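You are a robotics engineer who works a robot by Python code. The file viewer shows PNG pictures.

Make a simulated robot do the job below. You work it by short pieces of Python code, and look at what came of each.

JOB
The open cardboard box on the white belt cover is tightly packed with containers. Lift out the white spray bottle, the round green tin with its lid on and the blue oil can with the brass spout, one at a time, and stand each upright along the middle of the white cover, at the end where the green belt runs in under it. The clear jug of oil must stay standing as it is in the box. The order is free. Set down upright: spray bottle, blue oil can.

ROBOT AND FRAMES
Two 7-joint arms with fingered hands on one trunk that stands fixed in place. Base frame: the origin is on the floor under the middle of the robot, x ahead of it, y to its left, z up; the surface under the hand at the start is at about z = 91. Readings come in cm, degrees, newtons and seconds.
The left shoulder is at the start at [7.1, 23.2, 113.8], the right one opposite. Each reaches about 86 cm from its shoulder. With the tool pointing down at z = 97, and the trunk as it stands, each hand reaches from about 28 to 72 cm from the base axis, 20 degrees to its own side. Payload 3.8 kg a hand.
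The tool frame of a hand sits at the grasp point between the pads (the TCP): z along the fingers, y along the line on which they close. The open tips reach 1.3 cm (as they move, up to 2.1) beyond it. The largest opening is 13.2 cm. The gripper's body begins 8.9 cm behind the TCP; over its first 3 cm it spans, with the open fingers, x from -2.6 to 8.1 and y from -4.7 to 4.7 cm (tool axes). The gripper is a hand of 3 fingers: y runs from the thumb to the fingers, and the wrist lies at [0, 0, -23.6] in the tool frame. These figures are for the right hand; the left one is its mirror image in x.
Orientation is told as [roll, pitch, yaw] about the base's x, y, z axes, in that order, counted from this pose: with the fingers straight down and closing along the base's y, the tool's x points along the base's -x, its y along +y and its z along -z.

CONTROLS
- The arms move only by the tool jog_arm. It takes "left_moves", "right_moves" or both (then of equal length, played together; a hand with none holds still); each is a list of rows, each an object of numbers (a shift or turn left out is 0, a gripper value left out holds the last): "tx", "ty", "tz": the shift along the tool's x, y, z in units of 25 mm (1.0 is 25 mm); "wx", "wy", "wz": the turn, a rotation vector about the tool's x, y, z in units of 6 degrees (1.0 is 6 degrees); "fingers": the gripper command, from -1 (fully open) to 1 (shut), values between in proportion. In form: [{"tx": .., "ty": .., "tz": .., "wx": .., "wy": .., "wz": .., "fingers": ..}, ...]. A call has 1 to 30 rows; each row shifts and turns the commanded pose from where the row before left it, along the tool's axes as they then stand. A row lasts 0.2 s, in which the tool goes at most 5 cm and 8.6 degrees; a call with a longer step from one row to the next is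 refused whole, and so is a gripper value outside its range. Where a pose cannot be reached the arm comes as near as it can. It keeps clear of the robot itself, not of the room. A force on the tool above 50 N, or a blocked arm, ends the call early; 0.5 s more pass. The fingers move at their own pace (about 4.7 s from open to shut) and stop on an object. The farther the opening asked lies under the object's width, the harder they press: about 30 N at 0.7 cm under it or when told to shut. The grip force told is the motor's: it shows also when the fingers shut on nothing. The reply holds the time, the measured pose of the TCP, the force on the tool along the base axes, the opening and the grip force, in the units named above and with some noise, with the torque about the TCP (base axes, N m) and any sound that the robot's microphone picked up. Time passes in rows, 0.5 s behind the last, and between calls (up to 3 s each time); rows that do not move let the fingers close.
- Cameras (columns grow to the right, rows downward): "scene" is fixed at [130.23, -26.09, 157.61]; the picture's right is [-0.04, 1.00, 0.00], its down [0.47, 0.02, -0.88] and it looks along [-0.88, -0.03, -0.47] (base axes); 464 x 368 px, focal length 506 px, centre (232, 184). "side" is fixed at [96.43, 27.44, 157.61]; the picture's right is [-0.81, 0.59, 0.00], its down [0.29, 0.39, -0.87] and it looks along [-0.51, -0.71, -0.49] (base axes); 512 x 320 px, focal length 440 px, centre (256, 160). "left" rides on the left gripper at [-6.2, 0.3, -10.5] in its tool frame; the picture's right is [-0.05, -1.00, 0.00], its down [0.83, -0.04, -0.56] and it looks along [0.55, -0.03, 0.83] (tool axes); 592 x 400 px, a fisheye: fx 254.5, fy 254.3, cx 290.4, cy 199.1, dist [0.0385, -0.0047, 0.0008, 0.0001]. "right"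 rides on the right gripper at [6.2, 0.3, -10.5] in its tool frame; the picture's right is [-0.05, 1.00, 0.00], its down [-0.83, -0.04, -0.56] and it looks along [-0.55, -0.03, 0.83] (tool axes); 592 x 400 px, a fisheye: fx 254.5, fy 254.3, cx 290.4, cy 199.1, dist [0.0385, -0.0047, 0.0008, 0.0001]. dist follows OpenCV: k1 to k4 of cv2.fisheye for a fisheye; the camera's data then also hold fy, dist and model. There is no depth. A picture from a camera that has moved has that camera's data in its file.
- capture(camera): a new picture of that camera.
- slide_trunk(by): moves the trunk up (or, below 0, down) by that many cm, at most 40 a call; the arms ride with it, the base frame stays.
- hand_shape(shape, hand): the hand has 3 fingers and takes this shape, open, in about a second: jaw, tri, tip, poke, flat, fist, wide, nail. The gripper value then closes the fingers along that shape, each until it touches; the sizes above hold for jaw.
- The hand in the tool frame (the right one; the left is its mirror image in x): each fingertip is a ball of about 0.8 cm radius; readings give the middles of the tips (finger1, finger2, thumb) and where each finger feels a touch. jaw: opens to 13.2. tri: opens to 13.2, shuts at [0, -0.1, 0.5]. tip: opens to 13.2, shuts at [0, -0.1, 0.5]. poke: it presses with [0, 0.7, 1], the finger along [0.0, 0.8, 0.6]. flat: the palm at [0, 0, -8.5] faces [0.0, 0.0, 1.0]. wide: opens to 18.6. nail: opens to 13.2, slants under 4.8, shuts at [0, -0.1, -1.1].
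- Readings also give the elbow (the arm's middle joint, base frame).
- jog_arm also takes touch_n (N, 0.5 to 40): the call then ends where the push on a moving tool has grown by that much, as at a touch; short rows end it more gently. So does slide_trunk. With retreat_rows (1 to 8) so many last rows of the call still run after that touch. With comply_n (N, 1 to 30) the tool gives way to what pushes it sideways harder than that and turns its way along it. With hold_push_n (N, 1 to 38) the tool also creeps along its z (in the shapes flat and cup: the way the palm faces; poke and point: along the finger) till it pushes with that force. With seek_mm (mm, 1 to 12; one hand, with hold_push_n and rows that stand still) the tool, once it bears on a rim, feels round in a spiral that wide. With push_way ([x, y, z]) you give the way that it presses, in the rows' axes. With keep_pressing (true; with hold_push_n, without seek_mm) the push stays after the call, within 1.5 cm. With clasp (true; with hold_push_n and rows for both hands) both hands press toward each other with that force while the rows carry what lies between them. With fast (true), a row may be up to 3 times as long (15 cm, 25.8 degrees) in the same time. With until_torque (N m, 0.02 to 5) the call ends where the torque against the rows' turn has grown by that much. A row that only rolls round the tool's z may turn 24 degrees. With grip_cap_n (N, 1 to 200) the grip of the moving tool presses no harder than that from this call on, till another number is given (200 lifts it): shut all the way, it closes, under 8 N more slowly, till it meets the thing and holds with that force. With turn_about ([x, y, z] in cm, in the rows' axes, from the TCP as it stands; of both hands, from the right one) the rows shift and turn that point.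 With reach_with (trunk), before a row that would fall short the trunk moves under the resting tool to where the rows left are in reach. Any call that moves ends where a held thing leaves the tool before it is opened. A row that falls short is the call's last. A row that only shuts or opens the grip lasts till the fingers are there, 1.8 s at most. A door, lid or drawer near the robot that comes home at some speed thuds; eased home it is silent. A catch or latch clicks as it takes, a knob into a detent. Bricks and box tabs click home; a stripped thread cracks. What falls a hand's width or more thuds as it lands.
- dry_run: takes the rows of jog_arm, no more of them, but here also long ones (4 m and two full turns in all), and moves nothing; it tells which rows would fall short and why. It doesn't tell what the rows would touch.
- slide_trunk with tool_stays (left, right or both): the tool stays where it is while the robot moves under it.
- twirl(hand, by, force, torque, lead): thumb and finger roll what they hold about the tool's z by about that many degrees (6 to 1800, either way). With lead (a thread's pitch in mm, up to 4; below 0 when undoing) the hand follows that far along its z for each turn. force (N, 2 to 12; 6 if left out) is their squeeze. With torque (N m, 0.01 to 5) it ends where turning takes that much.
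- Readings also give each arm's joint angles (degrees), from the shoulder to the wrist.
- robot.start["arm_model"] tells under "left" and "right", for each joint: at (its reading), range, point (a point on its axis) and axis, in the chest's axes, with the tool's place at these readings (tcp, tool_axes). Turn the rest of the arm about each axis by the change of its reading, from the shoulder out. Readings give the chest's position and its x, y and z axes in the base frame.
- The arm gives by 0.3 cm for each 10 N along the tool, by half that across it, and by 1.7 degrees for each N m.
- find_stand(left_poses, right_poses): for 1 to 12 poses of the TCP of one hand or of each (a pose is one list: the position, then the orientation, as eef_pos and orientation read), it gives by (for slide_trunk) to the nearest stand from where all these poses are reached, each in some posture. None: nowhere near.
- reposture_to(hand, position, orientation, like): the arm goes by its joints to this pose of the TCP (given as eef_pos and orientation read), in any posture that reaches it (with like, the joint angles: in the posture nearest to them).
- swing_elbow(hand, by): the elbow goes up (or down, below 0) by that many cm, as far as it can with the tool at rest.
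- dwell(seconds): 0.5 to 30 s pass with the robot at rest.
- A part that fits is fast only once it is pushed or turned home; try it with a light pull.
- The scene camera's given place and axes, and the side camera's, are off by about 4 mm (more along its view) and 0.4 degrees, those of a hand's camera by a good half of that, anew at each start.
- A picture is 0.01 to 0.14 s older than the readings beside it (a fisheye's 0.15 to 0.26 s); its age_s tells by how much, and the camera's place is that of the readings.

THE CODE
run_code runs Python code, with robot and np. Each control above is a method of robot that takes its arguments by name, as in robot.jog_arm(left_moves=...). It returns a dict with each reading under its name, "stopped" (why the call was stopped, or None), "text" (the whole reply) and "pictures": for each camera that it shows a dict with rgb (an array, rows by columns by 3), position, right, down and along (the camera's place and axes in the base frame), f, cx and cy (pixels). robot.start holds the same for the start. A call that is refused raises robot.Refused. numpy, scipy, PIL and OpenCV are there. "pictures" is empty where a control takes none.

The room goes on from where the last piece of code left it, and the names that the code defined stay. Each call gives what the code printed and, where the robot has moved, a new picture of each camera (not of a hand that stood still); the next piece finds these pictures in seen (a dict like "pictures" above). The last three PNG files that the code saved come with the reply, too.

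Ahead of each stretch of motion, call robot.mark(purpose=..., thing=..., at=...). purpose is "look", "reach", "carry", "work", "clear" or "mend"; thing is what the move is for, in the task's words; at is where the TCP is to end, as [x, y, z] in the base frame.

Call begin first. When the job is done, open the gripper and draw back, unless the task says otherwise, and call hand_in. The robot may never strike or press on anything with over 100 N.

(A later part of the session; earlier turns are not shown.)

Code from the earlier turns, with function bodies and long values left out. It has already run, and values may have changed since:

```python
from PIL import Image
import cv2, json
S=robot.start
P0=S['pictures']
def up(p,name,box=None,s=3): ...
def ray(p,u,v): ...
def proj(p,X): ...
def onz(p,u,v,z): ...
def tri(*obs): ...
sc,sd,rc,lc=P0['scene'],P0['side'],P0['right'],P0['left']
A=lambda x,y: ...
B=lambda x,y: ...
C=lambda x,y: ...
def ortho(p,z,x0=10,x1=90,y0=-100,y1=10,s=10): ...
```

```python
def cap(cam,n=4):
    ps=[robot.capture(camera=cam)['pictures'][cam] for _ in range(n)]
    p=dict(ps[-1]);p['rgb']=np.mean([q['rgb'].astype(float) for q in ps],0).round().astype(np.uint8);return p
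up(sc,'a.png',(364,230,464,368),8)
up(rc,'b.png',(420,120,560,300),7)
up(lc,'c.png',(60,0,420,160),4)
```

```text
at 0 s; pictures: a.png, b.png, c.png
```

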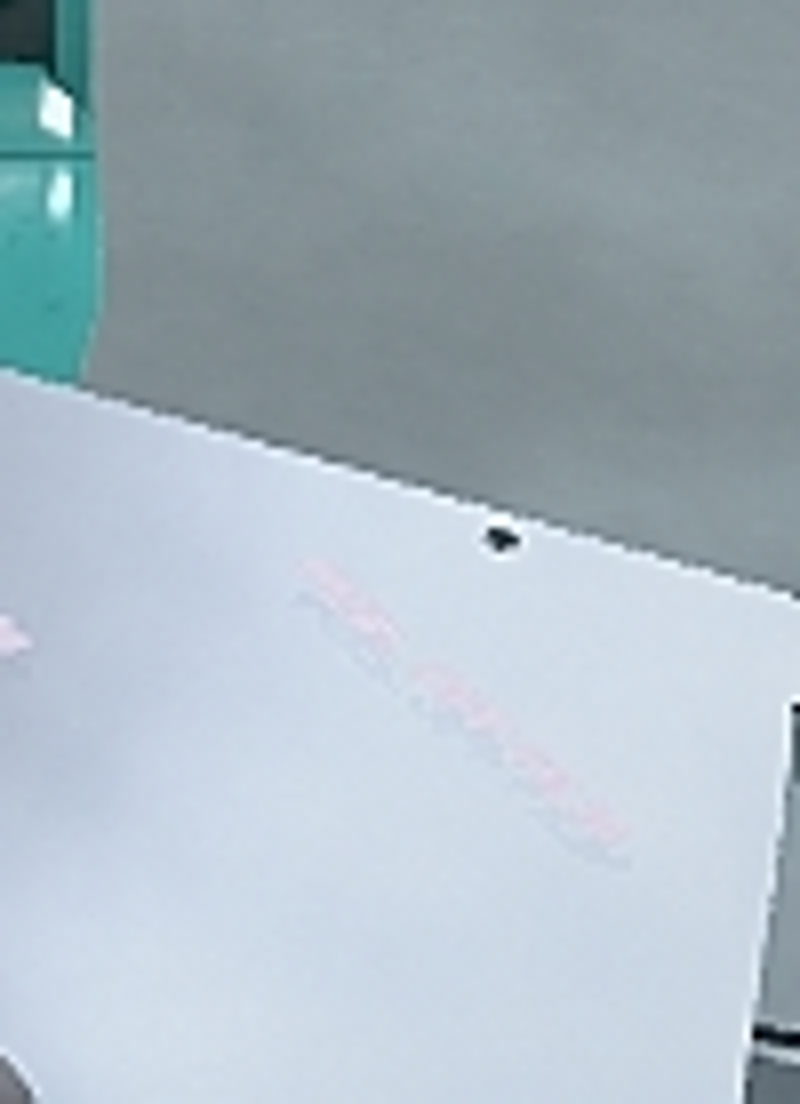

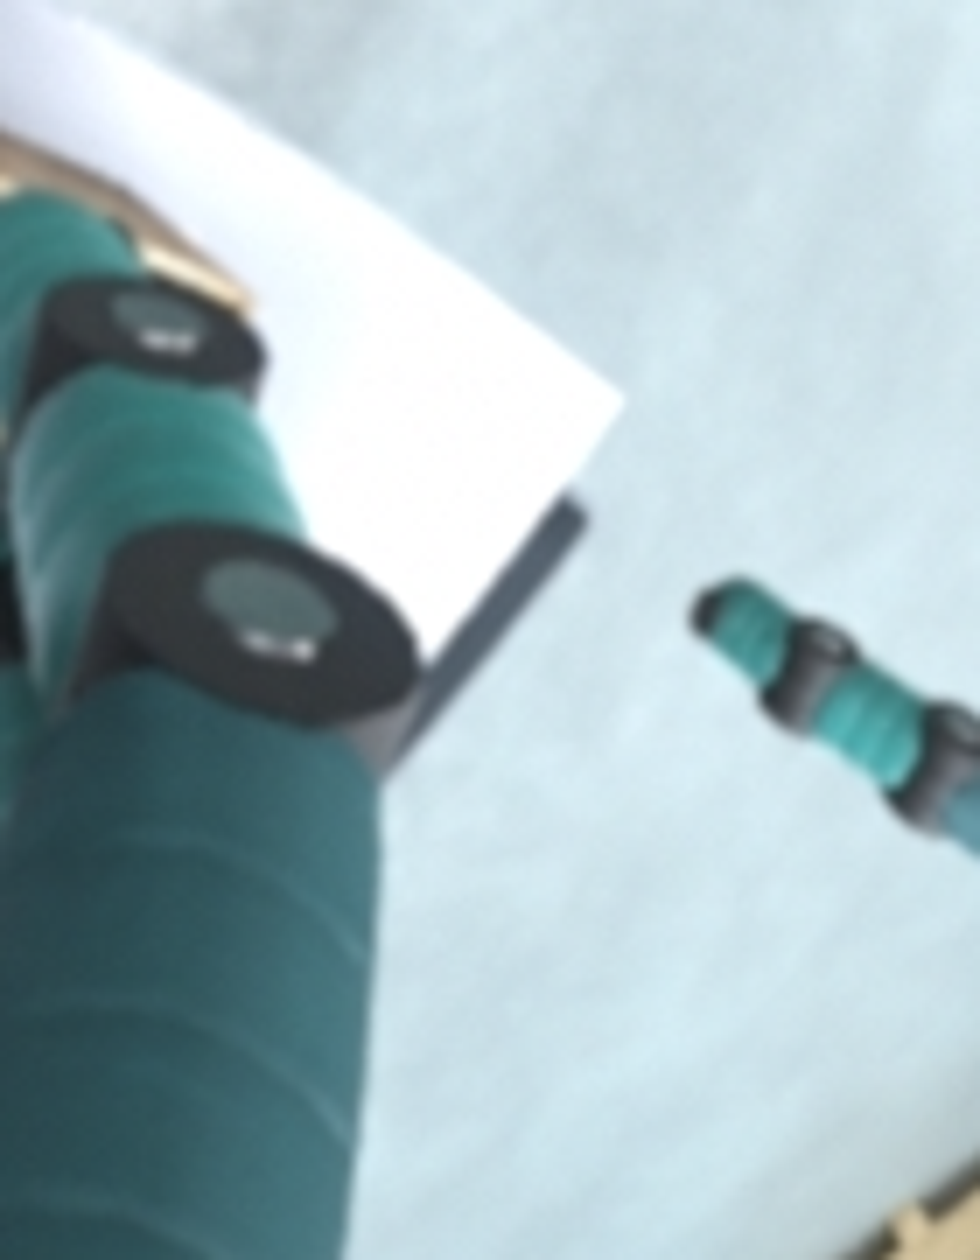

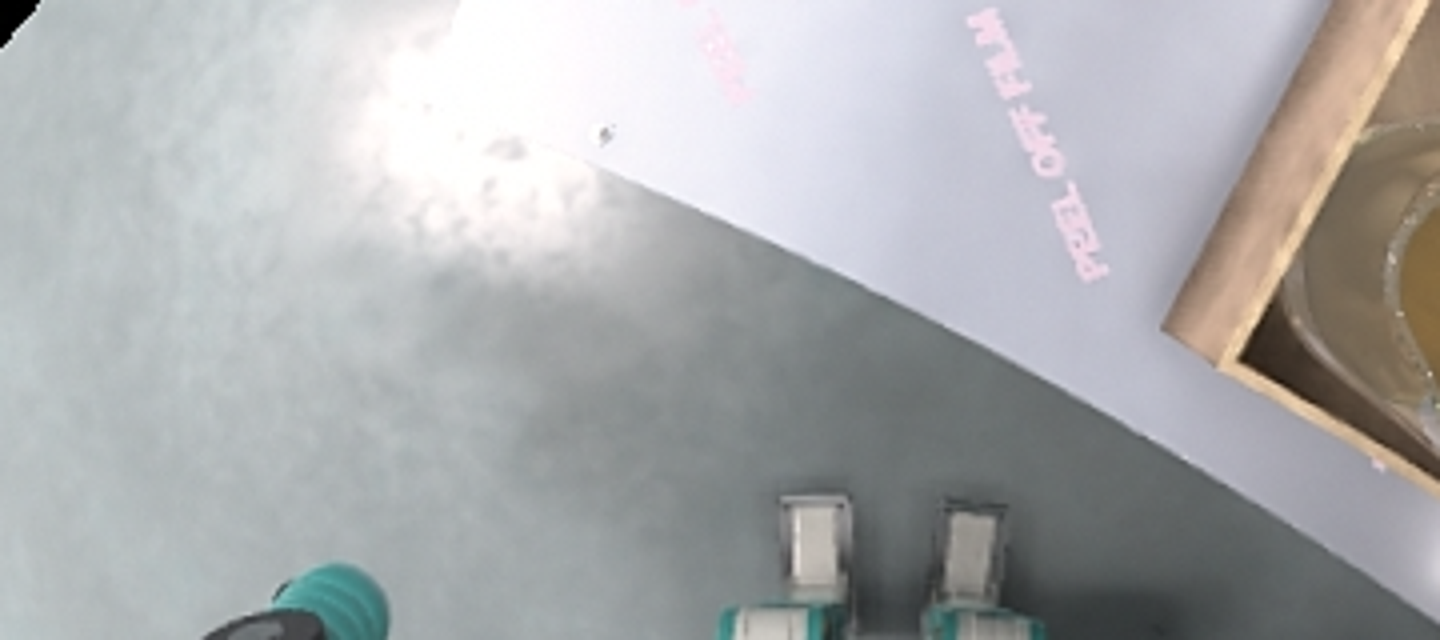

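```python
from scipy.optimize import least_squares
from scipy.spatial.transform import Rotation as Rot, Slerp
D=lambda x,y:('left',330+x/5,y/5)
D2=lambda x,y:('left',60+x/4,y/4)
a=lambda x,y:('scene',130+x/5,130+y/5)
a3=lambda x,y:('scene',x/3,y/3)
b=lambda x,y:('side',180+x/6,120+y/6)
b3=lambda x,y:('side',x/3,y/3)
c=lambda x,y:('right',60+x/3,10+y/3)
OBS={
'knob':[a(338,662),b(343,624),c(826,617),D(1060,321)],
'bFR':[a(131,757),b(160,601),c(716,641)],
'bFL':[a(804,947),b(310,1118)],
'bBL':[a(974,566),b(1050,960),D(178,460)],
'bBR':[c(846,318),D(812,873)],
'bBLbot':[b(1025,1142),D(103,411)],
'nozzle':[b(818,251),D(1191,973)],
'tip':[a(958,552),b(640,828)],
'corner':[a(157,438),c(594,97),D(804,1050)],
'screw':[a(283,489),c(716,162),D(733,957)],
'screw2':[a(36,488),b(601,412),c(523,186),D(917,964)],
'screw3':[b(530,261),c(310,126),a3(269,640),D(1014,1077)],
'screw4':[('scene',364+502/8,230+538/8),D2(605,134)],
'screw5':[b3(358,619),c(399,686)],
'corner2':[b3(326,637),c(418,713)],
'corner3':[D(882,968),c(558,176),a3(441,682)],
}
def adj(p,v):
    q=dict(p);R=Rot.from_rotvec(np.radians(v[3:6])).as_matrix()
    q['position']=p['position']+v[:3]
    for k in('right','down','along'):q[k]=R@p[k]
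    return q
cams=['scene','side','right','left'];names=list(OBS)
X0=np.array([tri(*[(P0[k],u,v) for k,u,v in OBS[n]])[0] for n in names])
def res(x):
    r=[];Q={}
    for i,k in enumerate(cams):
        v=x[6*i:6*i+6];Q[k]=adj(P0[k],v);s=1 if i<2 else .55
        r+=list(v[:3]/(.35*s))+list(v[3:]/(.3*s))
    X=x[24:].reshape(-1,3)
    for n,Xi in zip(names,X):
        for k,u,v in OBS[n]: r+=list((proj(Q[k],Xi)[0]-[u,v])/.5)
    return np.array(r)
sol=least_squares(res,np.r_[np.zeros(24),X0.ravel()])
print(sol.cost,sol.x[:24].reshape(4,6).round(2))
Q={k:adj(P0[k],sol.x[6*i:6*i+6]) for i,k in enumerate(cams)}
for n,Xi in zip(names,sol.x[24:].reshape(-1,3)):print(n,Xi.round(2),[ (proj(Q[k],Xi)[0]-[u,v]).round(1).tolist() for k,u,v in OBS[n]])
R0=np.diag([-1.,1,-1])
def Rm(o): return Rot.from_euler('xyz',o,degrees=True).as_matrix()@R0
def tips(r,h='right'): return np.array(r[h+'_eef_pos'])+np.array(r[h+'_fingertips'])@Rm(r[h+'_orientation']).T
def over(p,name,box,s,pts=[],lines=[]):
    im=np.array(Image.fromarray(p['rgb']).crop(box).resize(((box[2]-box[0])*s,(box[3]-box[1])*s),Image.BICUBIC))
    f=lambda X:((proj(p,X)-box[:2])*s)
    for X in pts:
        u=f(X)[0];cv2.drawMarker(im,(int(u[0]),int(u[1])),(255,0,0),cv2.MARKER_CROSS,12,1)
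    for L in lines: cv2.polylines(im,[np.round(f(L)).astype(np.int32)],False,(255,0,0),1,cv2.LINE_AA)
    if name: Image.fromarray(im).save(name)
    return im
T=list(tips(S))+list(tips(S,'left'))
over(Q['scene'],'a.png',(110,60,440,180),4,T);over(Q['side'],'b.png',(265,45,490,270),5,T)
```

```text
12.076296075578835 [[ 0.24  0.18 -0.11  0.   -0.26  0.13]
 [-0.13 -0.09 -0.14  0.01  0.2   0.16]
 [-0.21  0.17  0.21  0.04 -0.   -0.06]
 [ 0.17 -0.19 -0.13  0.1  -0.09  0.06]]
knob [ 55.83 -35.13 100.69] [[-0.2, -0.2], [-0.2, 0.0], [0.2, -0.1], [-0.1, -0.0]]
bFR [ 59.08 -42.26  98.67] [[0.4, -0.1], [0.2, 0.3], [-0.7, 0.3]]
bFL [ 67.95 -18.67  98.7 ] [[0.1, 0.2], [0.1, -0.2]]
bBL [ 46.2  -10.47  98.83] [[0.1, 0.0], [0.1, 0.1], [0.2, 0.0]]
bBR [ 37.43 -34.38  98.71] [[0.3, -0.5], [0.5, -0.4]]
bBLbot [ 46.25 -10.37  91.1 ] [[-0.1, -0.0], [-0.1, 0.0]]
nozzle [ 44.78 -24.31 117.01] [[-0.0, 0.1], [0.0, 0.0]]
tip [ 60.35 -13.65 109.22] [[0.0, 0.1], [0.0, -0.1]]
corner [ 25.28 -47.55  90.91] [[-0.7, -0.2], [0.3, 0.1], [-0.3, 0.0]]
screw [ 29.64 -40.7   90.84] [[-0.3, 0.2], [0.3, -0.0], [0.1, 0.1]]
screw2 [ 30.18 -52.34  90.98] [[0.2, 0.1], [-0.3, -0.3], [-0.1, 0.1], [-0.3, 0.1]]
screw3 [ 24.19 -65.5   90.96] [[0.0, -0.2], [-0.3, 0.0], [0.3, 0.1], [-0.0, -0.2]]
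screw4 [52.44  9.32 90.89] [[0.1, -0.0], [0.1, 0.0]]
screw5 [ 69.58 -70.28  90.72] [[0.1, 0.2], [-0.1, 0.2]]
corner2 [ 72.8  -69.32  90.77] [[-0.0, -0.0], [0.0, -0.0]]
corner3 [ 29.8  -50.14  90.92] [[-0.1, -0.0], [0.1, 0.0], [-0.1, -0.1]]
at 0 s; pictures: a.png, b.png
```

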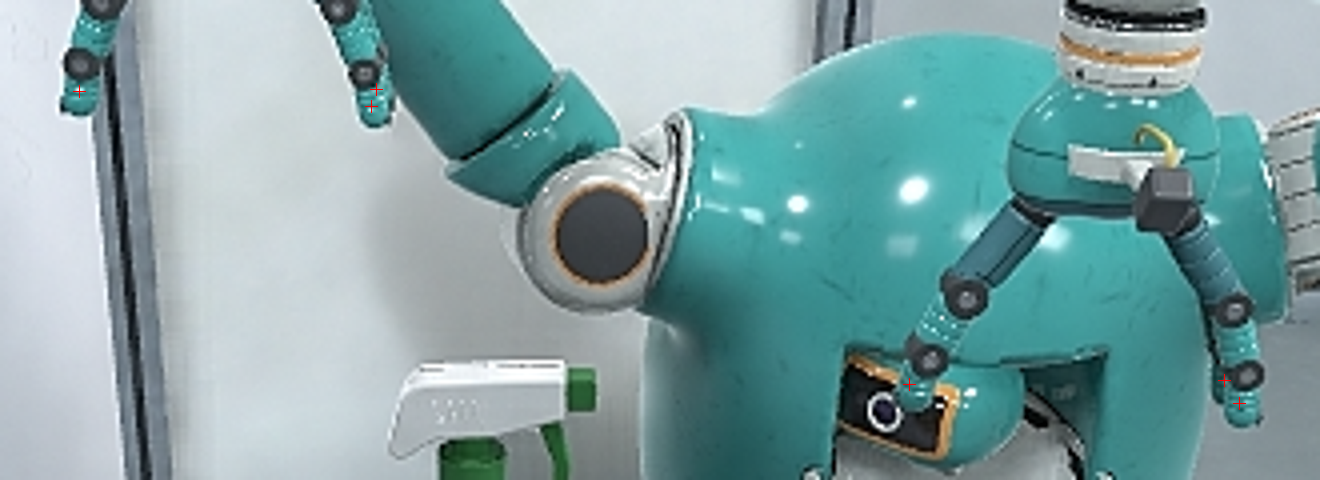

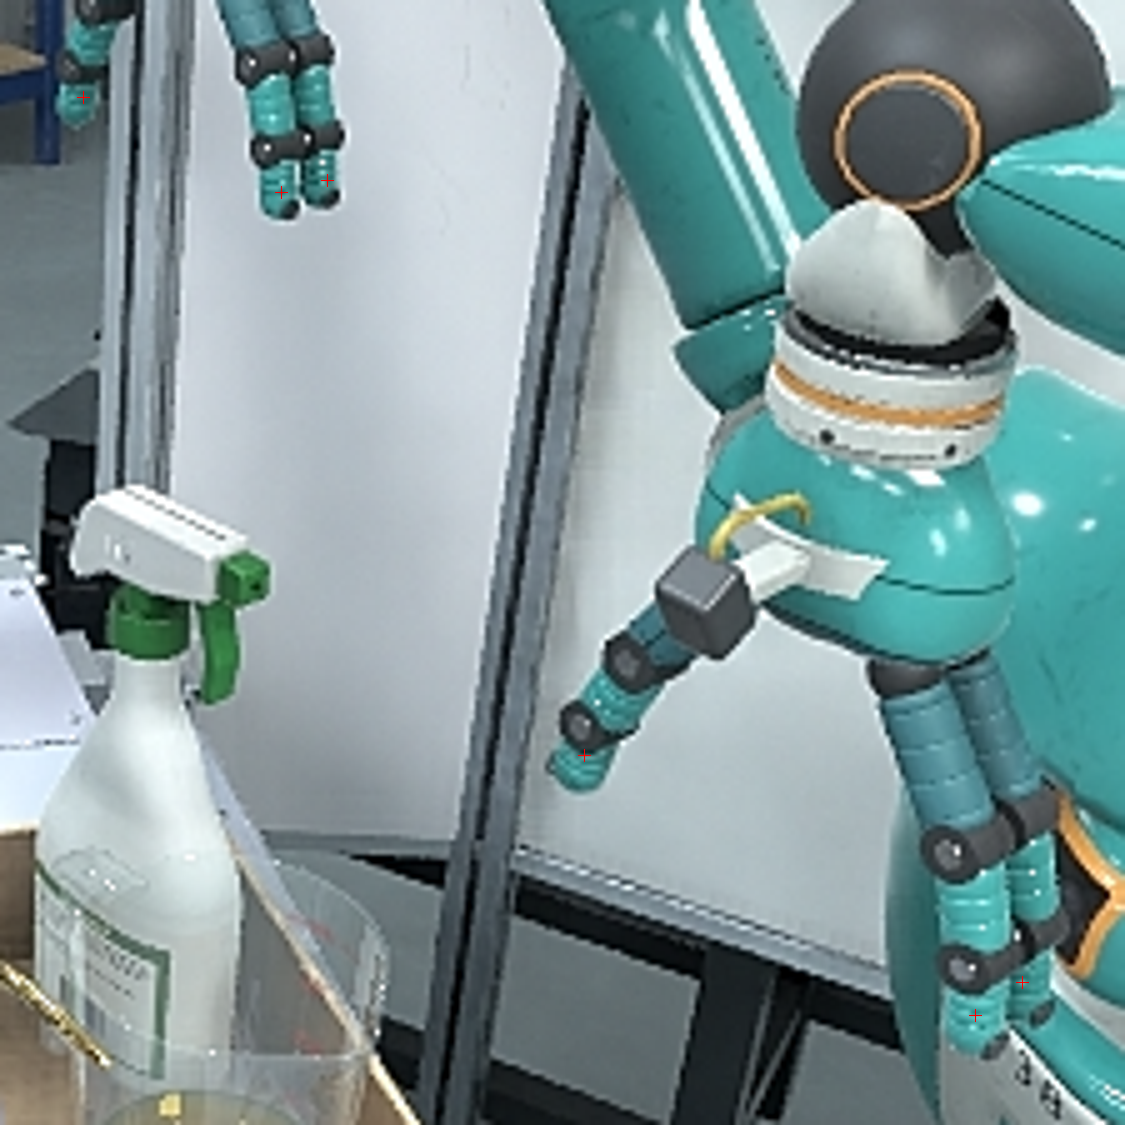

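```python
def T3(*o): return tri(*[(Q[k],u,v) for k,u,v in o])
print('collar',T3(a(490,238),b(688,302),D(1185,838)))
print('head top front',T3(a(606,104),b(783,206)))
print('head top rear',T3(a(425,104),b(655,138)))
print('head tail',T3(a(393,218),b(605,232)))
print('trigger tip',T3(a(598,277),b(765,388),D(1025,812)))
print('can top',T3(a(594,677),b(388,742)))
print('lever tip',T3(a(420,688),b(292,672)))
print('handle bend',T3(a(425,735),b(290,728)))
print('jug handle',T3(a(520,490),b(620,590),D(945,490)))
def circ(cx,cy,z,r,r2=None,ang=0):
    t=np.linspace(0,2*np.pi,60);r2=r2 or r;ca,sa=np.cos(np.radians(ang)),np.sin(np.radians(ang))
    x=r*np.cos(t);y=r2*np.sin(t)
    return np.stack([cx+ca*x-sa*y,cy+sa*x+ca*y,np.full(60,z)],-1)
L=[circ(55.83,-35.13,98.3,4.2),circ(55.83,-35.13,91.3,4.1),circ(55.83,-35.13,100.7,1),
circ(60.4,-25.65,99.3,3.7),circ(60.4,-25.65,91.3,3.7),circ(60.4,-25.65,102.4,1.85),
circ(44.6,-30,113,1.55),circ(44.6,-30,103,3,5.2),circ(50,-18.7,106,6)]
def show(L,pts=[]):
    over(Q['scene'],'a.png',(130,130,360,368),5,pts,L);over(Q['side'],'b.png',(180,120,380,320),6,pts,L)
    i1=over(Q['right'],None,(280,90,460,260),5,pts,L);i2=over(Q['left'],None,(380,0,592,212),4,pts,L)
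    Image.fromarray(np.hstack([i1[:848],i2])).save('c.png')
show(L)
```

```text
collar (array([ 45.47, -29.78, 112.84]), [0.16, 0.2, 0.18])
head top front (array([ 45.17, -25.59, 118.33]), [0.12, 0.12])
head top rear (array([ 44.75, -32.31, 117.92]), [0.21, 0.21])
head tail (array([ 45.77, -33.57, 113.87]), [0.01, 0.01])
trigger tip (array([ 44.98, -25.89, 111.17]), [0.13, 0.11, 0.11])
can top (array([ 60.34, -25.73, 103.82]), [0.11, 0.11])
lever tip (array([ 60.01, -31.74, 102.74]), [0.04, 0.04])
handle bend (array([ 60.25, -31.54, 100.75]), [0.14, 0.14])
jug handle (array([ 49.7 , -28.2 , 104.07]), [0.47, 0.59, 0.4])
at 0 s; pictures: a.png, b.png, c.png
```

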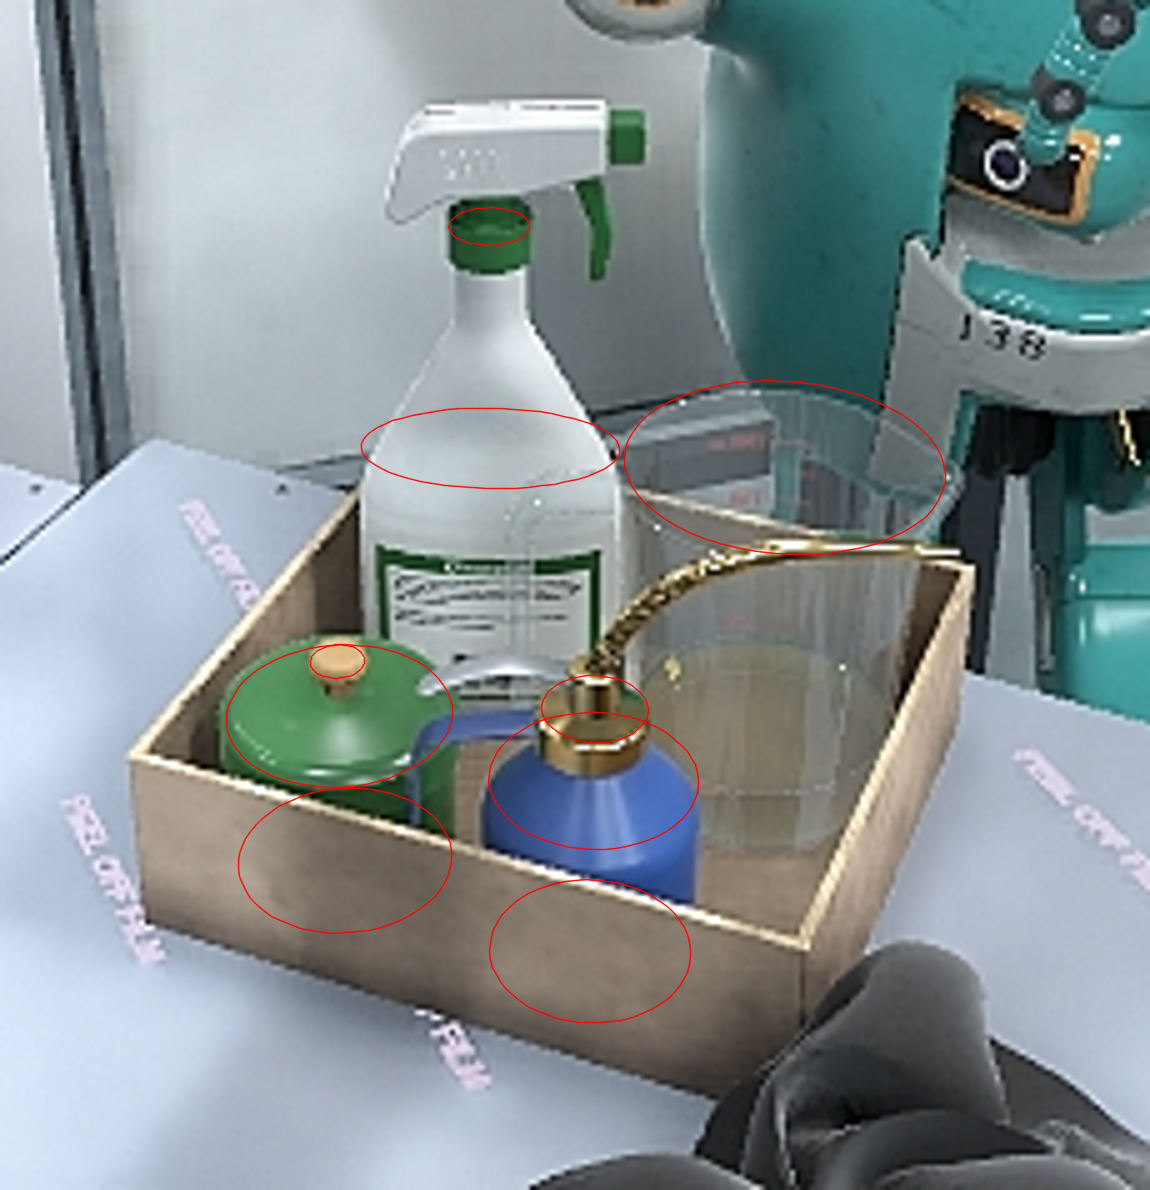

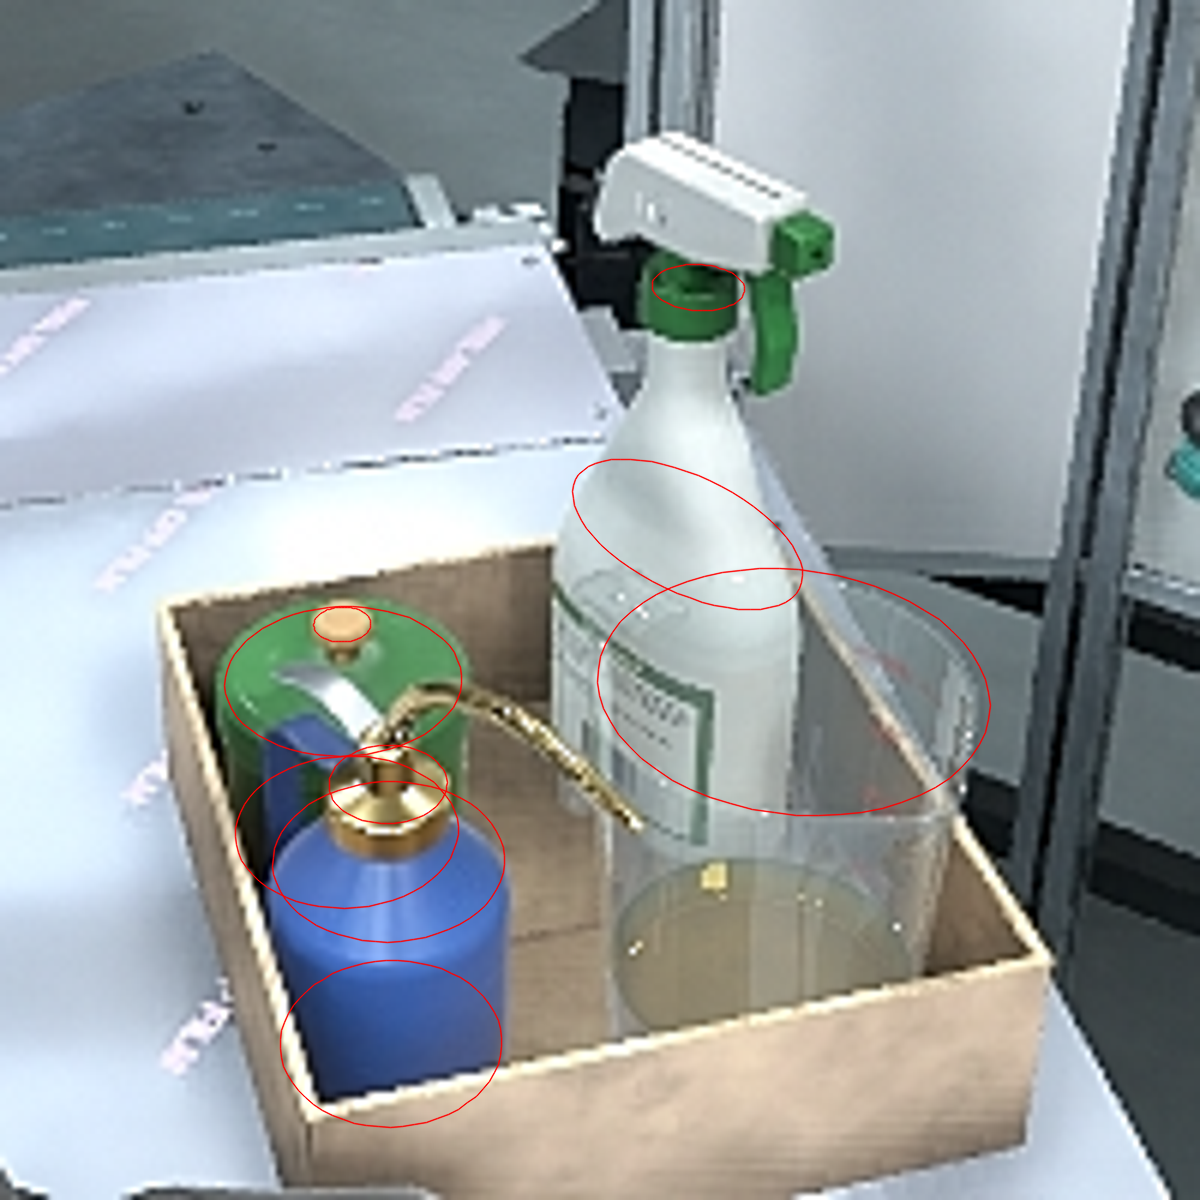

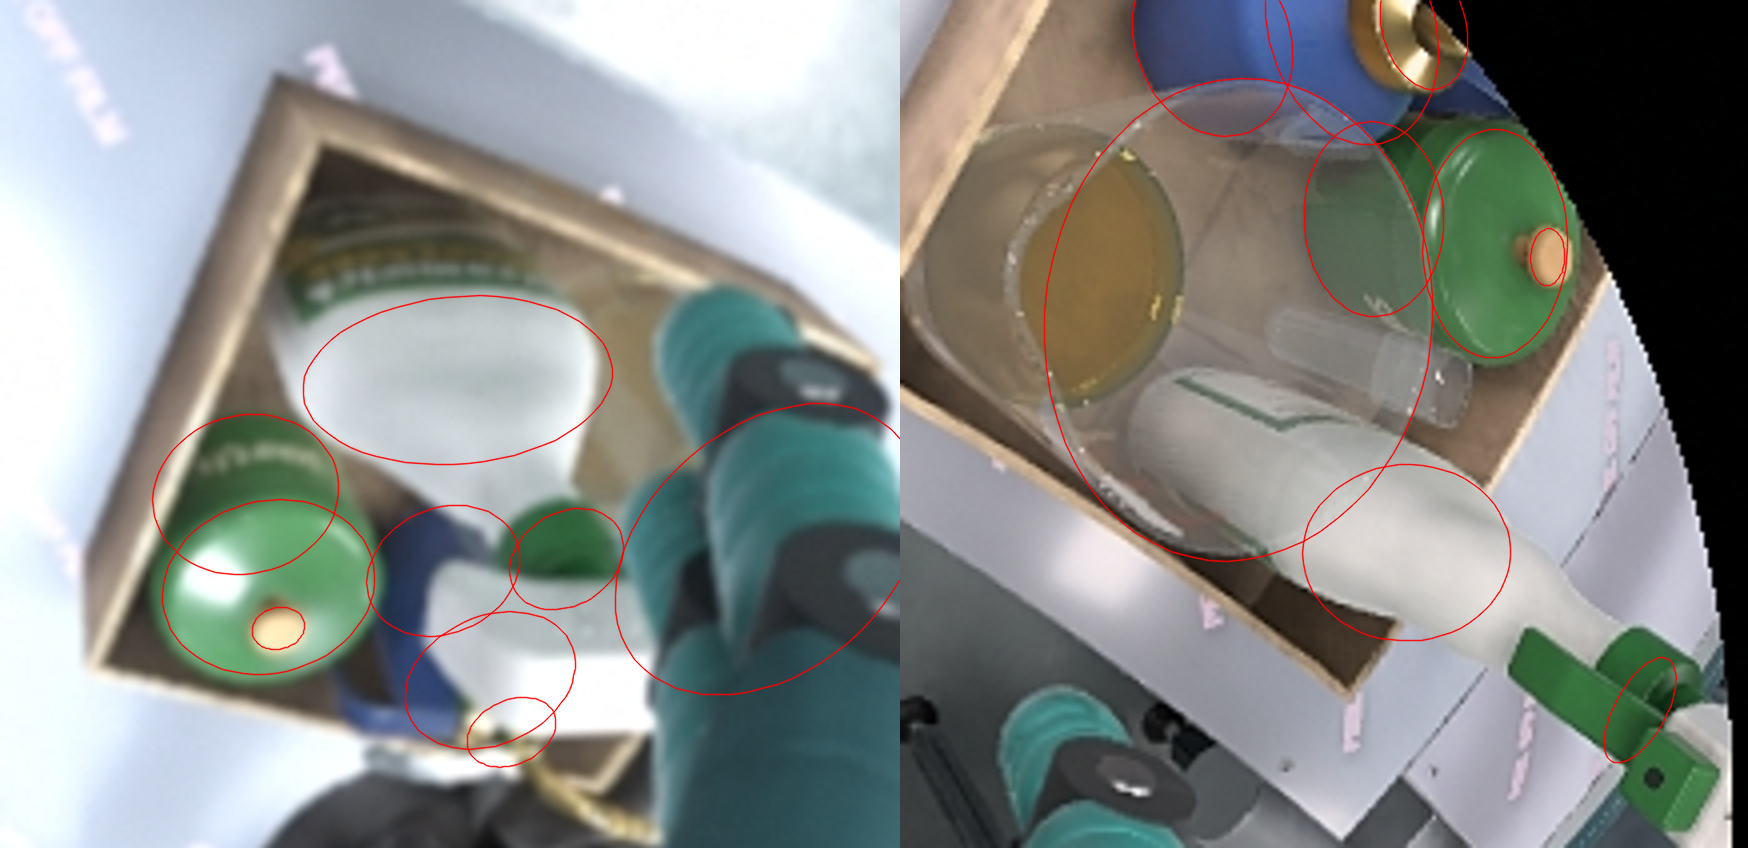

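```python
from scipy.interpolate import PchipInterpolator
def fg(op): return float(np.clip(1-2*op/13.2,-1,1))
def mkrows(p0,R0_,poses,f=None):
    rows=[];p=np.array(p0,float);R=R0_
    for i,(q,Rq) in enumerate(poses):
        t=R.T@(np.array(q)-p)/2.5;w=Rot.from_matrix(R.T@Rq).as_rotvec(degrees=True)/6
        r=dict(zip(['tx','ty','tz','wx','wy','wz'],map(float,np.r_[t,w])))
        if f is not None: r['fingers']=float(f[i] if hasattr(f,'__len__') else f)
        rows.append(r);p=np.array(q,float);R=Rq
    return rows
Y=lambda yaw:Rm([0,0,yaw])
last=S
def cur(): return np.array(last['right_eef_pos']),Rm(last['right_orientation'])
# cover frame
for nm,o in dict(endnear=[c(283,101),b(545,240)],endfar=[b3(360,522)],).items(): print(nm,[onz(Q[k],u,v,90.9).round(1) for k,u,v in o])
s2,s3,s5=np.array([30.18,-52.34]),np.array([24.19,-65.5]),np.array([69.58,-70.28])
n_=(s5-s2)/np.linalg.norm(s5-s2);e_=np.array([-n_[1],n_[0]]);print(n_,e_,np.degrees(np.arctan2(n_[1],n_[0])),(s2-s3)/np.linalg.norm(s2-s3))
mid=(s2+s5)/2;print('mid',mid,'seam mid',(np.array([25.28,-47.55])+[72.8,-69.32])/2)
END=mid-e_*(np.linalg.norm(s2-s3)+1.9);print(END)
Pl=lambda s:END+e_*s
for s in(8.5,17,26.7):print(s,Pl(s))
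for sg in (1,-1):
    y1=90*sg;y2=y1+65
    W=[([45,-30,123],Y(y1)),([45,-30,116.6],Y(y1)),([45,-30,127],Y(y1)),([*Pl(8.5),125],Y(y2)),([*Pl(8.5),116.3],Y(y2)),([*Pl(8.5),122],Y(y2)),([60.3,-25.7,115],Y(y1)),([60.3,-25.7,102],Y(y1)),([60.3,-25.7,113],Y(y1)),([*Pl(17),111],Y(y2)),([*Pl(17),101.6],Y(y2))]
    print(robot.dry_run(right_moves=mkrows(*cur(),W))['text'])
```

```text
endnear [array([ 22.2, -67.1,  90.9]), array([ 22.2, -66.8,  90.9])]
endfar [array([ 63.5, -85.9,  90.9])]
[ 0.91009733 -0.41439457] [0.41439457 0.91009733] -24.48119538888753 [0.41427185 0.91015319]
mid [ 49.88 -61.31] seam mid [ 49.04  -58.435]
[ 43.10087599 -76.19837716]
8.5 [ 46.62322982 -68.46254989]
17 [ 50.14558366 -60.72672263]
26.7 [ 54.16521097 -51.89877857]
right hand would fall short: row 3, 4, 5, 6, 7, 8, 9, 10 (row 3: joint 2, 6 at its end (1 is at the shoulder); short by 2.1 cm and 0.0 degrees; another posture of the arm reaches the last pose; with reach_with the robot looks for a place from which the rows are in reach)
right fingertips at the last pose, as now bent (base frame): [[48.2, -67.9, 101.1], [46.0, -66.9, 101.1], [53.4, -53.9, 101.2]]
right hand would fall short: row 1, 2, 3, 4, 5, 6, 7, 8, 9, 10 (row 1: joint 2, 7 at its end (1 is at the shoulder); short by 5.2 cm and 25.0 degrees; another posture of the arm reaches the last pose; with reach_with the robot looks for a place from which the rows are in reach)
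right fingertips at the last pose, as now bent (base frame): [[52.2, -53.5, 101.1], [54.4, -54.5, 101.1], [47.0, -67.5, 101.2]]
at 0 s; pictures: scene, side
```

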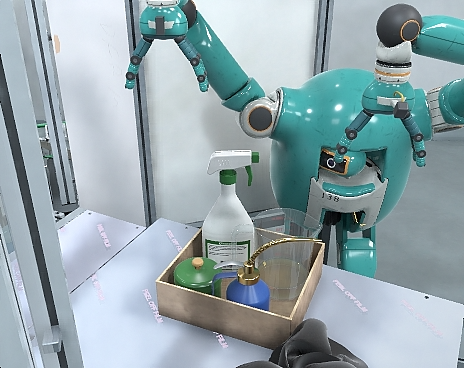

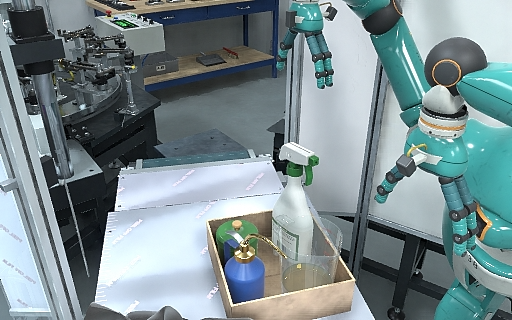

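```python
def G(yaw,tilt=0,tx=0): return Y(yaw)@Rot.from_euler('y',tilt,degrees=True).as_matrix()@Rot.from_euler('x',tx,degrees=True).as_matrix()
print(G(90,20)[:,2])
def dr(W): 
    t=robot.dry_run(right_moves=mkrows(*cur(),W))['text'];return t.split('\n')[0][:170]
for t in(10,15,20,25,30,40):
  for dy in (0,35,65):
    y1=90;y2=y1+dy
    W=[([45,-30,123],G(y1,t)),([45,-30,116.6],G(y1,t)),([45,-30,126.5],G(y1,t)),([46,-48,126.5],G(y1+dy/2,t)),([*Pl(8.5),121],G(y2,t)),([*Pl(8.5),116.3],G(y2,t)),([*Pl(8.5),121],G(y2,t))]
    print(t,dy,dr(W))
AM=S['arm_model']['right']
def fk(q,r=None):
    r=r or last
    Rc=np.array(r['chest axes']).T;pc=np.array(r['chest position'])
    R=np.eye(3);t=np.zeros(3);pts=[]
    for i in range(7):
        p=np.array(AM['point'][i]);ax=np.array(AM['axis'][i]);ax=ax/np.linalg.norm(ax)
        pts.append(R@p+t)
        Ri=Rot.from_rotvec(ax*np.radians(q[i]-AM['at'][i])).as_matrix()
        t=R@(p-Ri@p)+t;R=R@Ri
    return Rc@(R@AM['tcp']+t)+pc,Rc@R@np.array(AM['tool_axes']).T,np.array(pts)@Rc.T+pc
print(fk(AM['at']))
print('post1',T3(a3(437,500),b3(880,250)),'post2',T3(a3(970,100),b3(1115,400)))
```

```text
[-7.59437276e-17 -3.42020143e-01 -9.39692621e-01]
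10 0 right hand would fall short: row 1, 3, 4, 5, 6, 7 (row 1: joint 2, 6 at its end (1 is at the shoulder); short by 0.7 cm and 3.0 degrees; no clear posture reaches the last
10 35 right hand would fall short: row 1, 3, 4, 5, 6, 7 (row 1: joint 2, 6 at its end (1 is at the shoulder); short by 0.7 cm and 3.0 degrees; no clear posture reaches the last
10 65 right hand would fall short: row 1, 3, 4, 5, 6, 7 (row 1: joint 2, 6 at its end (1 is at the shoulder); short by 0.7 cm and 3.0 degrees; no clear posture reaches the last
15 0 right hand would fall short: row 1, 3, 4, 5, 6, 7 (row 1: joint 2, 6 at its end (1 is at the shoulder); short by 3.9 cm and 20.0 degrees; no clear posture reaches the las
15 35 right hand would fall short: row 1, 3, 4, 5, 7 (row 1: joint 2, 6 at its end (1 is at the shoulder); short by 3.9 cm and 20.0 degrees; another posture of the arm reaches 
15 65 right hand would fall short: row 1, 3, 4, 5, 7 (row 1: joint 2, 6 at its end (1 is at the shoulder); short by 3.9 cm and 20.0 degrees; another posture of the arm reaches 
20 0 right hand would fall short: row 1, 2, 3, 4, 5, 7 (row 1: joint 2, 6 at its end (1 is at the shoulder); short by 7.2 cm and 36.0 degrees; another posture of the arm reach
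20 35 right hand would fall short: row 1, 2, 3, 4 (row 1: joint 2, 6 at its end (1 is at the shoulder); short by 7.2 cm and 36.0 degrees; another posture of the arm reaches the
20 65 right hand would fall short: row 1, 2, 3, 4, 5, 7 (row 1: joint 2, 6 at its end (1 is at the shoulder); short by 7.2 cm and 36.0 degrees; another posture of the arm reach
25 0 right hand would fall short: row 1, 2, 3, 4, 5, 7 (row 1: joint 2, 6 at its end (1 is at the shoulder); short by 10.5 cm and 54.0 degrees; another posture of the arm reac
25 35 right hand would fall short: row 1, 2, 3, 4 (row 1: joint 2, 6 at its end (1 is at the shoulder); short by 10.5 cm and 54.0 degrees; another posture of the arm reaches th
25 65 right hand would fall short: row 1, 2, 3, 4 (row 1: joint 2, 6 at its end (1 is at the shoulder); short by 10.5 cm and 54.0 degrees; another posture of the arm reaches th
30 0 right hand would fall short: row 1, 2, 3, 4 (row 1: joint 2, 6 at its end (1 is at the shoulder); short by 12.6 cm and 66.0 degrees; another posture of the arm reaches th
30 35 right hand would fall short: row 1, 2, 3, 4 (row 1: joint 2, 6 at its end (1 is at the shoulder); short by 12.6 cm and 66.0 degrees; another posture of the arm reaches th
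30 65 right hand would fall short: row 1, 2, 3, 4 (row 1: joint 2, 6 at its end (1 is at the shoulder); short by 12.6 cm and 66.0 degrees; another posture of the arm reaches th
40 0 right hand would fall short: row 1, 2, 3, 4 (row 1: joint 2, 6 at its end (1 is at the shoulder); short by 14.6 cm and 78.0 degrees; another posture of the arm reaches th
40 35 right hand would fall short: row 1, 2, 3, 4 (row 1: joint 2, 6 at its end (1 is at the shoulder); short by 14.6 cm and 78.0 degrees; another posture of the arm reaches th
40 65 right hand would fall short: row 1, 2, 3, 4 (row 1: joint 2, 6 at its end (1 is at the shoulder); short by 14.6 cm and 78.0 degrees; another posture of the arm reaches th
(array([ 32.898871, -42.68    , 127.608967]), array([[-1.00005195e+00,  1.29900000e-04,  5.38530000e-04],
       [ 1.00000000e-04,  1.00000000e+00,  1.00000000e-04],
       [-5.38530000e-04,  5.59200000e-05, -1.00005195e+00]]), array([[  4.6882  , -17.48    , 110.9302  ],
       [  5.917702, -24.27    , 110.828194],
       [  5.367079, -30.37    , 118.312891],
       [  6.854761, -43.89    , 136.567795],
       [ 14.675896, -44.84    , 142.667692],
       [ 32.87926 , -42.68    , 151.243036],
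       [ 32.884435, -42.68    , 145.740739]]))
post1 (array([ 33.96, -47.64, 116.83]), [6.84, 6.84]) post2 (array([ 46.83, -12.08, 134.7 ]), [5.77, 5.77])
at 0 s; pictures: scene, side
```

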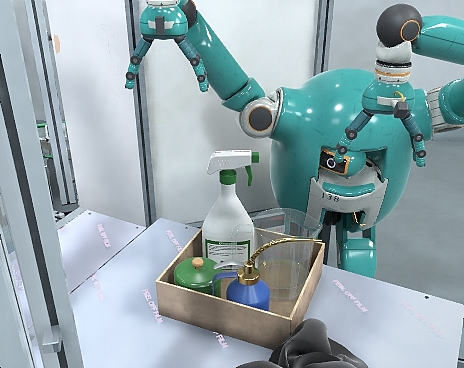

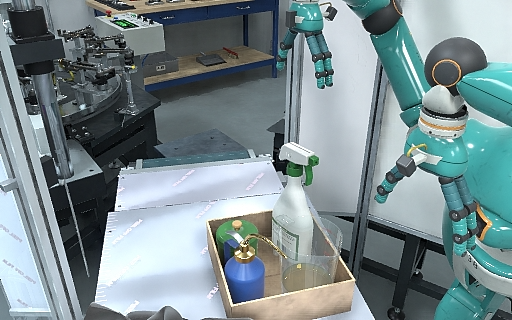

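```python
for t in(-15,-20,-25,-30,-40,-50):
  for dy in (-90,-114.5):
    y1=90;y2=y1+dy
    zg=G(y1,t)[:,2];zp=G(y2,t)[:,2]
    g=np.array([45,-30,116.6]);p=np.array([*Pl(8.5),116.3])
    W=[(g-7*zg,G(y1,t)),(g,G(y1,t)),([45,-30,127],G(y1,t)),([45,-48,127],G(y1+dy/2,t)),([*Pl(8.5),121],G(y2,t)),(p,G(y2,t)),(p-7*zp,G(y2,t))]
    print(t,dy,dr(W))
for t in (0,-10,-20):
  for y2 in(-24.5,155.5):
    W=[([45,-35,120],G(90,-25)),([60.3,-25.7,112],G(90,t)),([60.3,-25.7,102],G(90,t)),([60.3,-25.7,113],G(90,t)),([55,-45,113],G((90+y2)/2,t)),([*Pl(17),106],G(y2,t)),([*Pl(17),101.6],G(y2,t)),([*Pl(17),112],G(y2,t))]
    print('can',t,y2,dr(W))
W=[([55.8,-35.1,110],G(24.5)),([55.8,-35.1,95.5],G(24.5)),([55.8,-35.1,106],G(24.5)),([*Pl(26.7),106],G(24.5)),([*Pl(26.7),95],G(24.5)),([*Pl(26.7),112],G(24.5))]
print('tin',dr(W))
```

```text
-15 -90 right hand would fall short: row 5, 6, 7 (row 5: joint 6 at its end (1 is at the shoulder); short by 10.7 cm and 23.0 degrees; no clear posture reaches the last pose from
-15 -114.5 right hand would fall short: row 5, 7 (row 5: the arm is stretched; short by 5.9 cm and 16.0 degrees; another posture of the arm reaches the last pose; with reach_with th
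-20 -90 right hand would fall short: row 5, 7 (row 5: the arm is stretched; short by 6.9 cm and 15.0 degrees; another posture of the arm reaches the last pose; with reach_with th
-20 -114.5 right hand would fall short: row 5 (row 5: the arm is stretched; short by 0.9 cm and 2.0 degrees; another posture of the arm reaches the last pose; with reach_with the ro
-25 -90 right hand would fall short: row 5 (row 5: the arm is stretched; short by 2.5 cm and 5.0 degrees; another posture of the arm reaches the last pose; with reach_with the ro
-25 -114.5 every row is in reach
-30 -90 every row is in reach
-30 -114.5 every row is in reach
-40 -90 every row is in reach
-40 -114.5 every row is in reach
-50 -90 every row is in reach
-50 -114.5 every row is in reach
can 0 -24.5 right hand would fall short: row 2, 3, 4, 5, 8 (row 2: joint 2 at its end (1 is at the shoulder); short by 9.1 cm and 12.0 degrees; another posture of the arm reaches the
can 0 155.5 right hand would fall short: row 2, 3, 4, 5, 8 (row 2: joint 2 at its end (1 is at the shoulder); short by 9.1 cm and 12.0 degrees; another posture of the arm reaches the
can -10 -24.5 right hand would fall short: row 2, 3, 4, 5 (row 2: joint 2 at its end (1 is at the shoulder); short by 8.2 cm and 7.0 degrees; another posture of the arm reaches the las
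can -10 155.5 right hand would fall short: row 2, 3, 4, 5, 6, 7, 8 (row 2: joint 2 at its end (1 is at the shoulder); short by 8.2 cm and 7.0 degrees; no clear posture reaches the last
can -20 -24.5 right hand would fall short: row 2, 3, 4, 5 (row 2: joint 2 at its end (1 is at the shoulder); short by 7.2 cm and 2.0 degrees; another posture of the arm reaches the las
can -20 155.5 right hand would fall short: row 2, 3, 4, 5, 6, 7, 8 (row 2: joint 2 at its end (1 is at the shoulder); short by 7.2 cm and 2.0 degrees; no clear posture reaches the last
tin right hand would fall short: row 1, 6 (row 1: joint 2 at its end (1 is at the shoulder); short by 0.8 cm and 1.0 degrees; another posture of the arm reaches the last pose
at 0 s; pictures: scene, side
```

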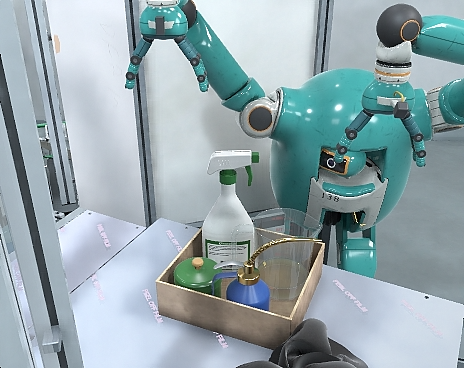

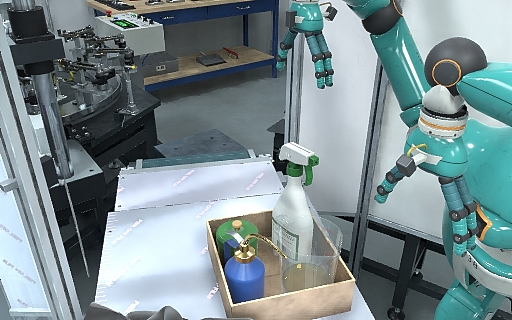

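```python
def dr(W): 
    t=robot.dry_run(right_moves=mkrows(*cur(),W))['text'];return t.split('\n')[0][:150]
for t in(-30,-40,-50,-60,-70,-80):
    y1=90;y2=-24.5
    zg=G(y1,t)[:,2];zp=G(y2,t)[:,2]
    g=np.array([45,-30,116.6]);p=np.array([*Pl(8.5),116.3])
    W=[(g-7*zg,G(y1,t)),(g,G(y1,t)),([45,-30,127],G(y1,t)),([45,-48,127],G(33,t)),([*Pl(8.5),121],G(y2,t)),(p,G(y2,t)),(p-7*zp,G(y2,t))]
    W+=[([50,-45,117],G(33,t/2)),([60.3,-25.7,112],G(90)),([60.3,-25.7,102],G(90)),([60.3,-25.7,113],G(90)),([55,-45,113],G(33)),([*Pl(17),106],G(y2)),([*Pl(17),101.6],G(y2)),([*Pl(17),110],G(y2))]
    print(t,dr(W))
lo,hi=np.array(AM['range']).T
def ik(p,R,q0,w=0.002):
    def r(q):
        pp,RR,_=fk(q);return np.r_[pp-p,Rot.from_matrix(R.T@RR).as_rotvec(degrees=True)*.4,w*(q-q0)]
    s=least_squares(r,np.clip(q0,lo+.1,hi-.1),bounds=(lo,hi));return s.x,np.linalg.norm(s.fun[:6])
rng=np.random.default_rng(0)
for nm,p,R in [('spray pre40',np.array([45,-30,116.6])-9*G(90,-40)[:,2],G(90,-40)),('can',np.array([60.3,-25.7,112]),G(90))]:
    print(nm);out=[]
    for i in range(30):
        q,e=ik(p,R,rng.uniform(lo,hi))
        if e<.1: out.append(q)
    for q in sorted(out,key=lambda q:q[0]):print(q.round(0),fk(q)[2][3].round(0))
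```

```text
-30 right hand would fall short: row 9, 10, 11, 12, 15 (row 9: joint 2 at its end (1 is at the shoulder); short by 9.7 cm and 26.0 degrees; another postur
-40 right hand would fall short: row 9, 10, 11, 12, 15 (row 9: joint 2 at its end (1 is at the shoulder); short by 9.2 cm and 24.0 degrees; another postur
-50 right hand would fall short: row 9, 10, 11, 12, 15 (row 9: joint 2 at its end (1 is at the shoulder); short by 8.3 cm and 22.0 degrees; another postur
-60 right hand would fall short: row 9, 10, 11, 12, 15 (row 9: joint 2 at its end (1 is at the shoulder); short by 7.8 cm and 22.0 degrees; another postur
-70 right hand would fall short: row 7 (row 7: joint 2 at its end (1 is at the shoulder); short by 6.4 cm and 0.0 degrees; another posture of the arm reac
-80 right hand would fall short: row 7, 8 (row 7: joint 2 at its end (1 is at the shoulder); short by 2.8 cm and 0.0 degrees; another posture of the arm r
spray pre40
[-31. 129.  77.  56. -30. 110.  18.] [ 19. -48. 127.]
[-28. 129.  71.  56. -28. 110.  17.] [ 19. -48. 128.]
[-28. 129.  71.  56. -28. 110.  17.] [ 19. -48. 128.]
[ -24.  130.   65.   56.  154. -109. -164.] [ 18. -48. 128.]
[-13. 132.  46.  57. -18. 107.  11.] [ 18. -47. 130.]
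[  0. 144.   8.  58.   4. 105.  -4.] [ 17. -43. 134.]
[ 112.   91.  -48.   68.  137. -115. -148.] [ 22. -51. 123.]
[112.  91. -48.  68. -43. 115.  32.] [ 22. -51. 123.]
[112.  91. -48.  68. -43. 115.  32.] [ 22. -51. 123.]
[ 112.   91.  -48.   68.  137. -115. -148.] [ 22. -51. 123.]
[121.  93. -62.  68. -40. 112.  29.] [ 21. -51. 124.]
[ 157.   93. -114.   68.  -29.  106.   18.] [ 18. -50. 129.]
[ 170.   91. -133.   68.  -24.  104.   13.] [ 17. -49. 131.]
can
[ 121.   56.  -63.   56.   93. -115. -151.] [ 35. -36. 123.]
[ 121.   56.  -63.   56.   93. -115. -151.] [ 35. -36. 123.]
[121.  56. -63.  56. -87. 115.  29.] [ 35. -36. 123.]
[121.  56. -63.  56. -87. 115.  29.] [ 35. -36. 123.]
[ 121.   56.  -63.   56.   93. -115. -151.] [ 35. -36. 123.]
[125.  57. -73.  56. -80. 111.  29.] [ 35. -37. 125.]
[ 125.   57.  -73.   56.  100. -111. -151.] [ 35. -37. 125.]
[133.  58. -90.  56. -69. 104.  27.] [ 34. -36. 127.]
[133.   5.  91.  56.  88. 115. -34.] [ 36. -13. 123.]
[133.   5.  91.  56.  88. 115. -34.] [ 36. -13. 123.]
[ 133.    5.   91.   56.  -93. -115.  146.] [ 36. -13. 123.]
[134.   5.  92.  56.  87. 114. -34.] [ 36. -13. 123.]
[ 135.   58.  -95.   56.  114. -103. -154.] [ 33. -36. 128.]
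[ 138.   58. -103.   56.  -61.  100.   25.] [ 33. -36. 129.]
[147.   9. 123.  56.  61. 100. -30.] [ 34. -13. 129.]
[ 153.   15.  141.   55. -136.  -92.  156.] [ 32. -16. 132.]
[ 155.   48. -147.   55.  -28.   87.   11.] [ 31. -30. 135.]
at 0 s; pictures: scene, side
```

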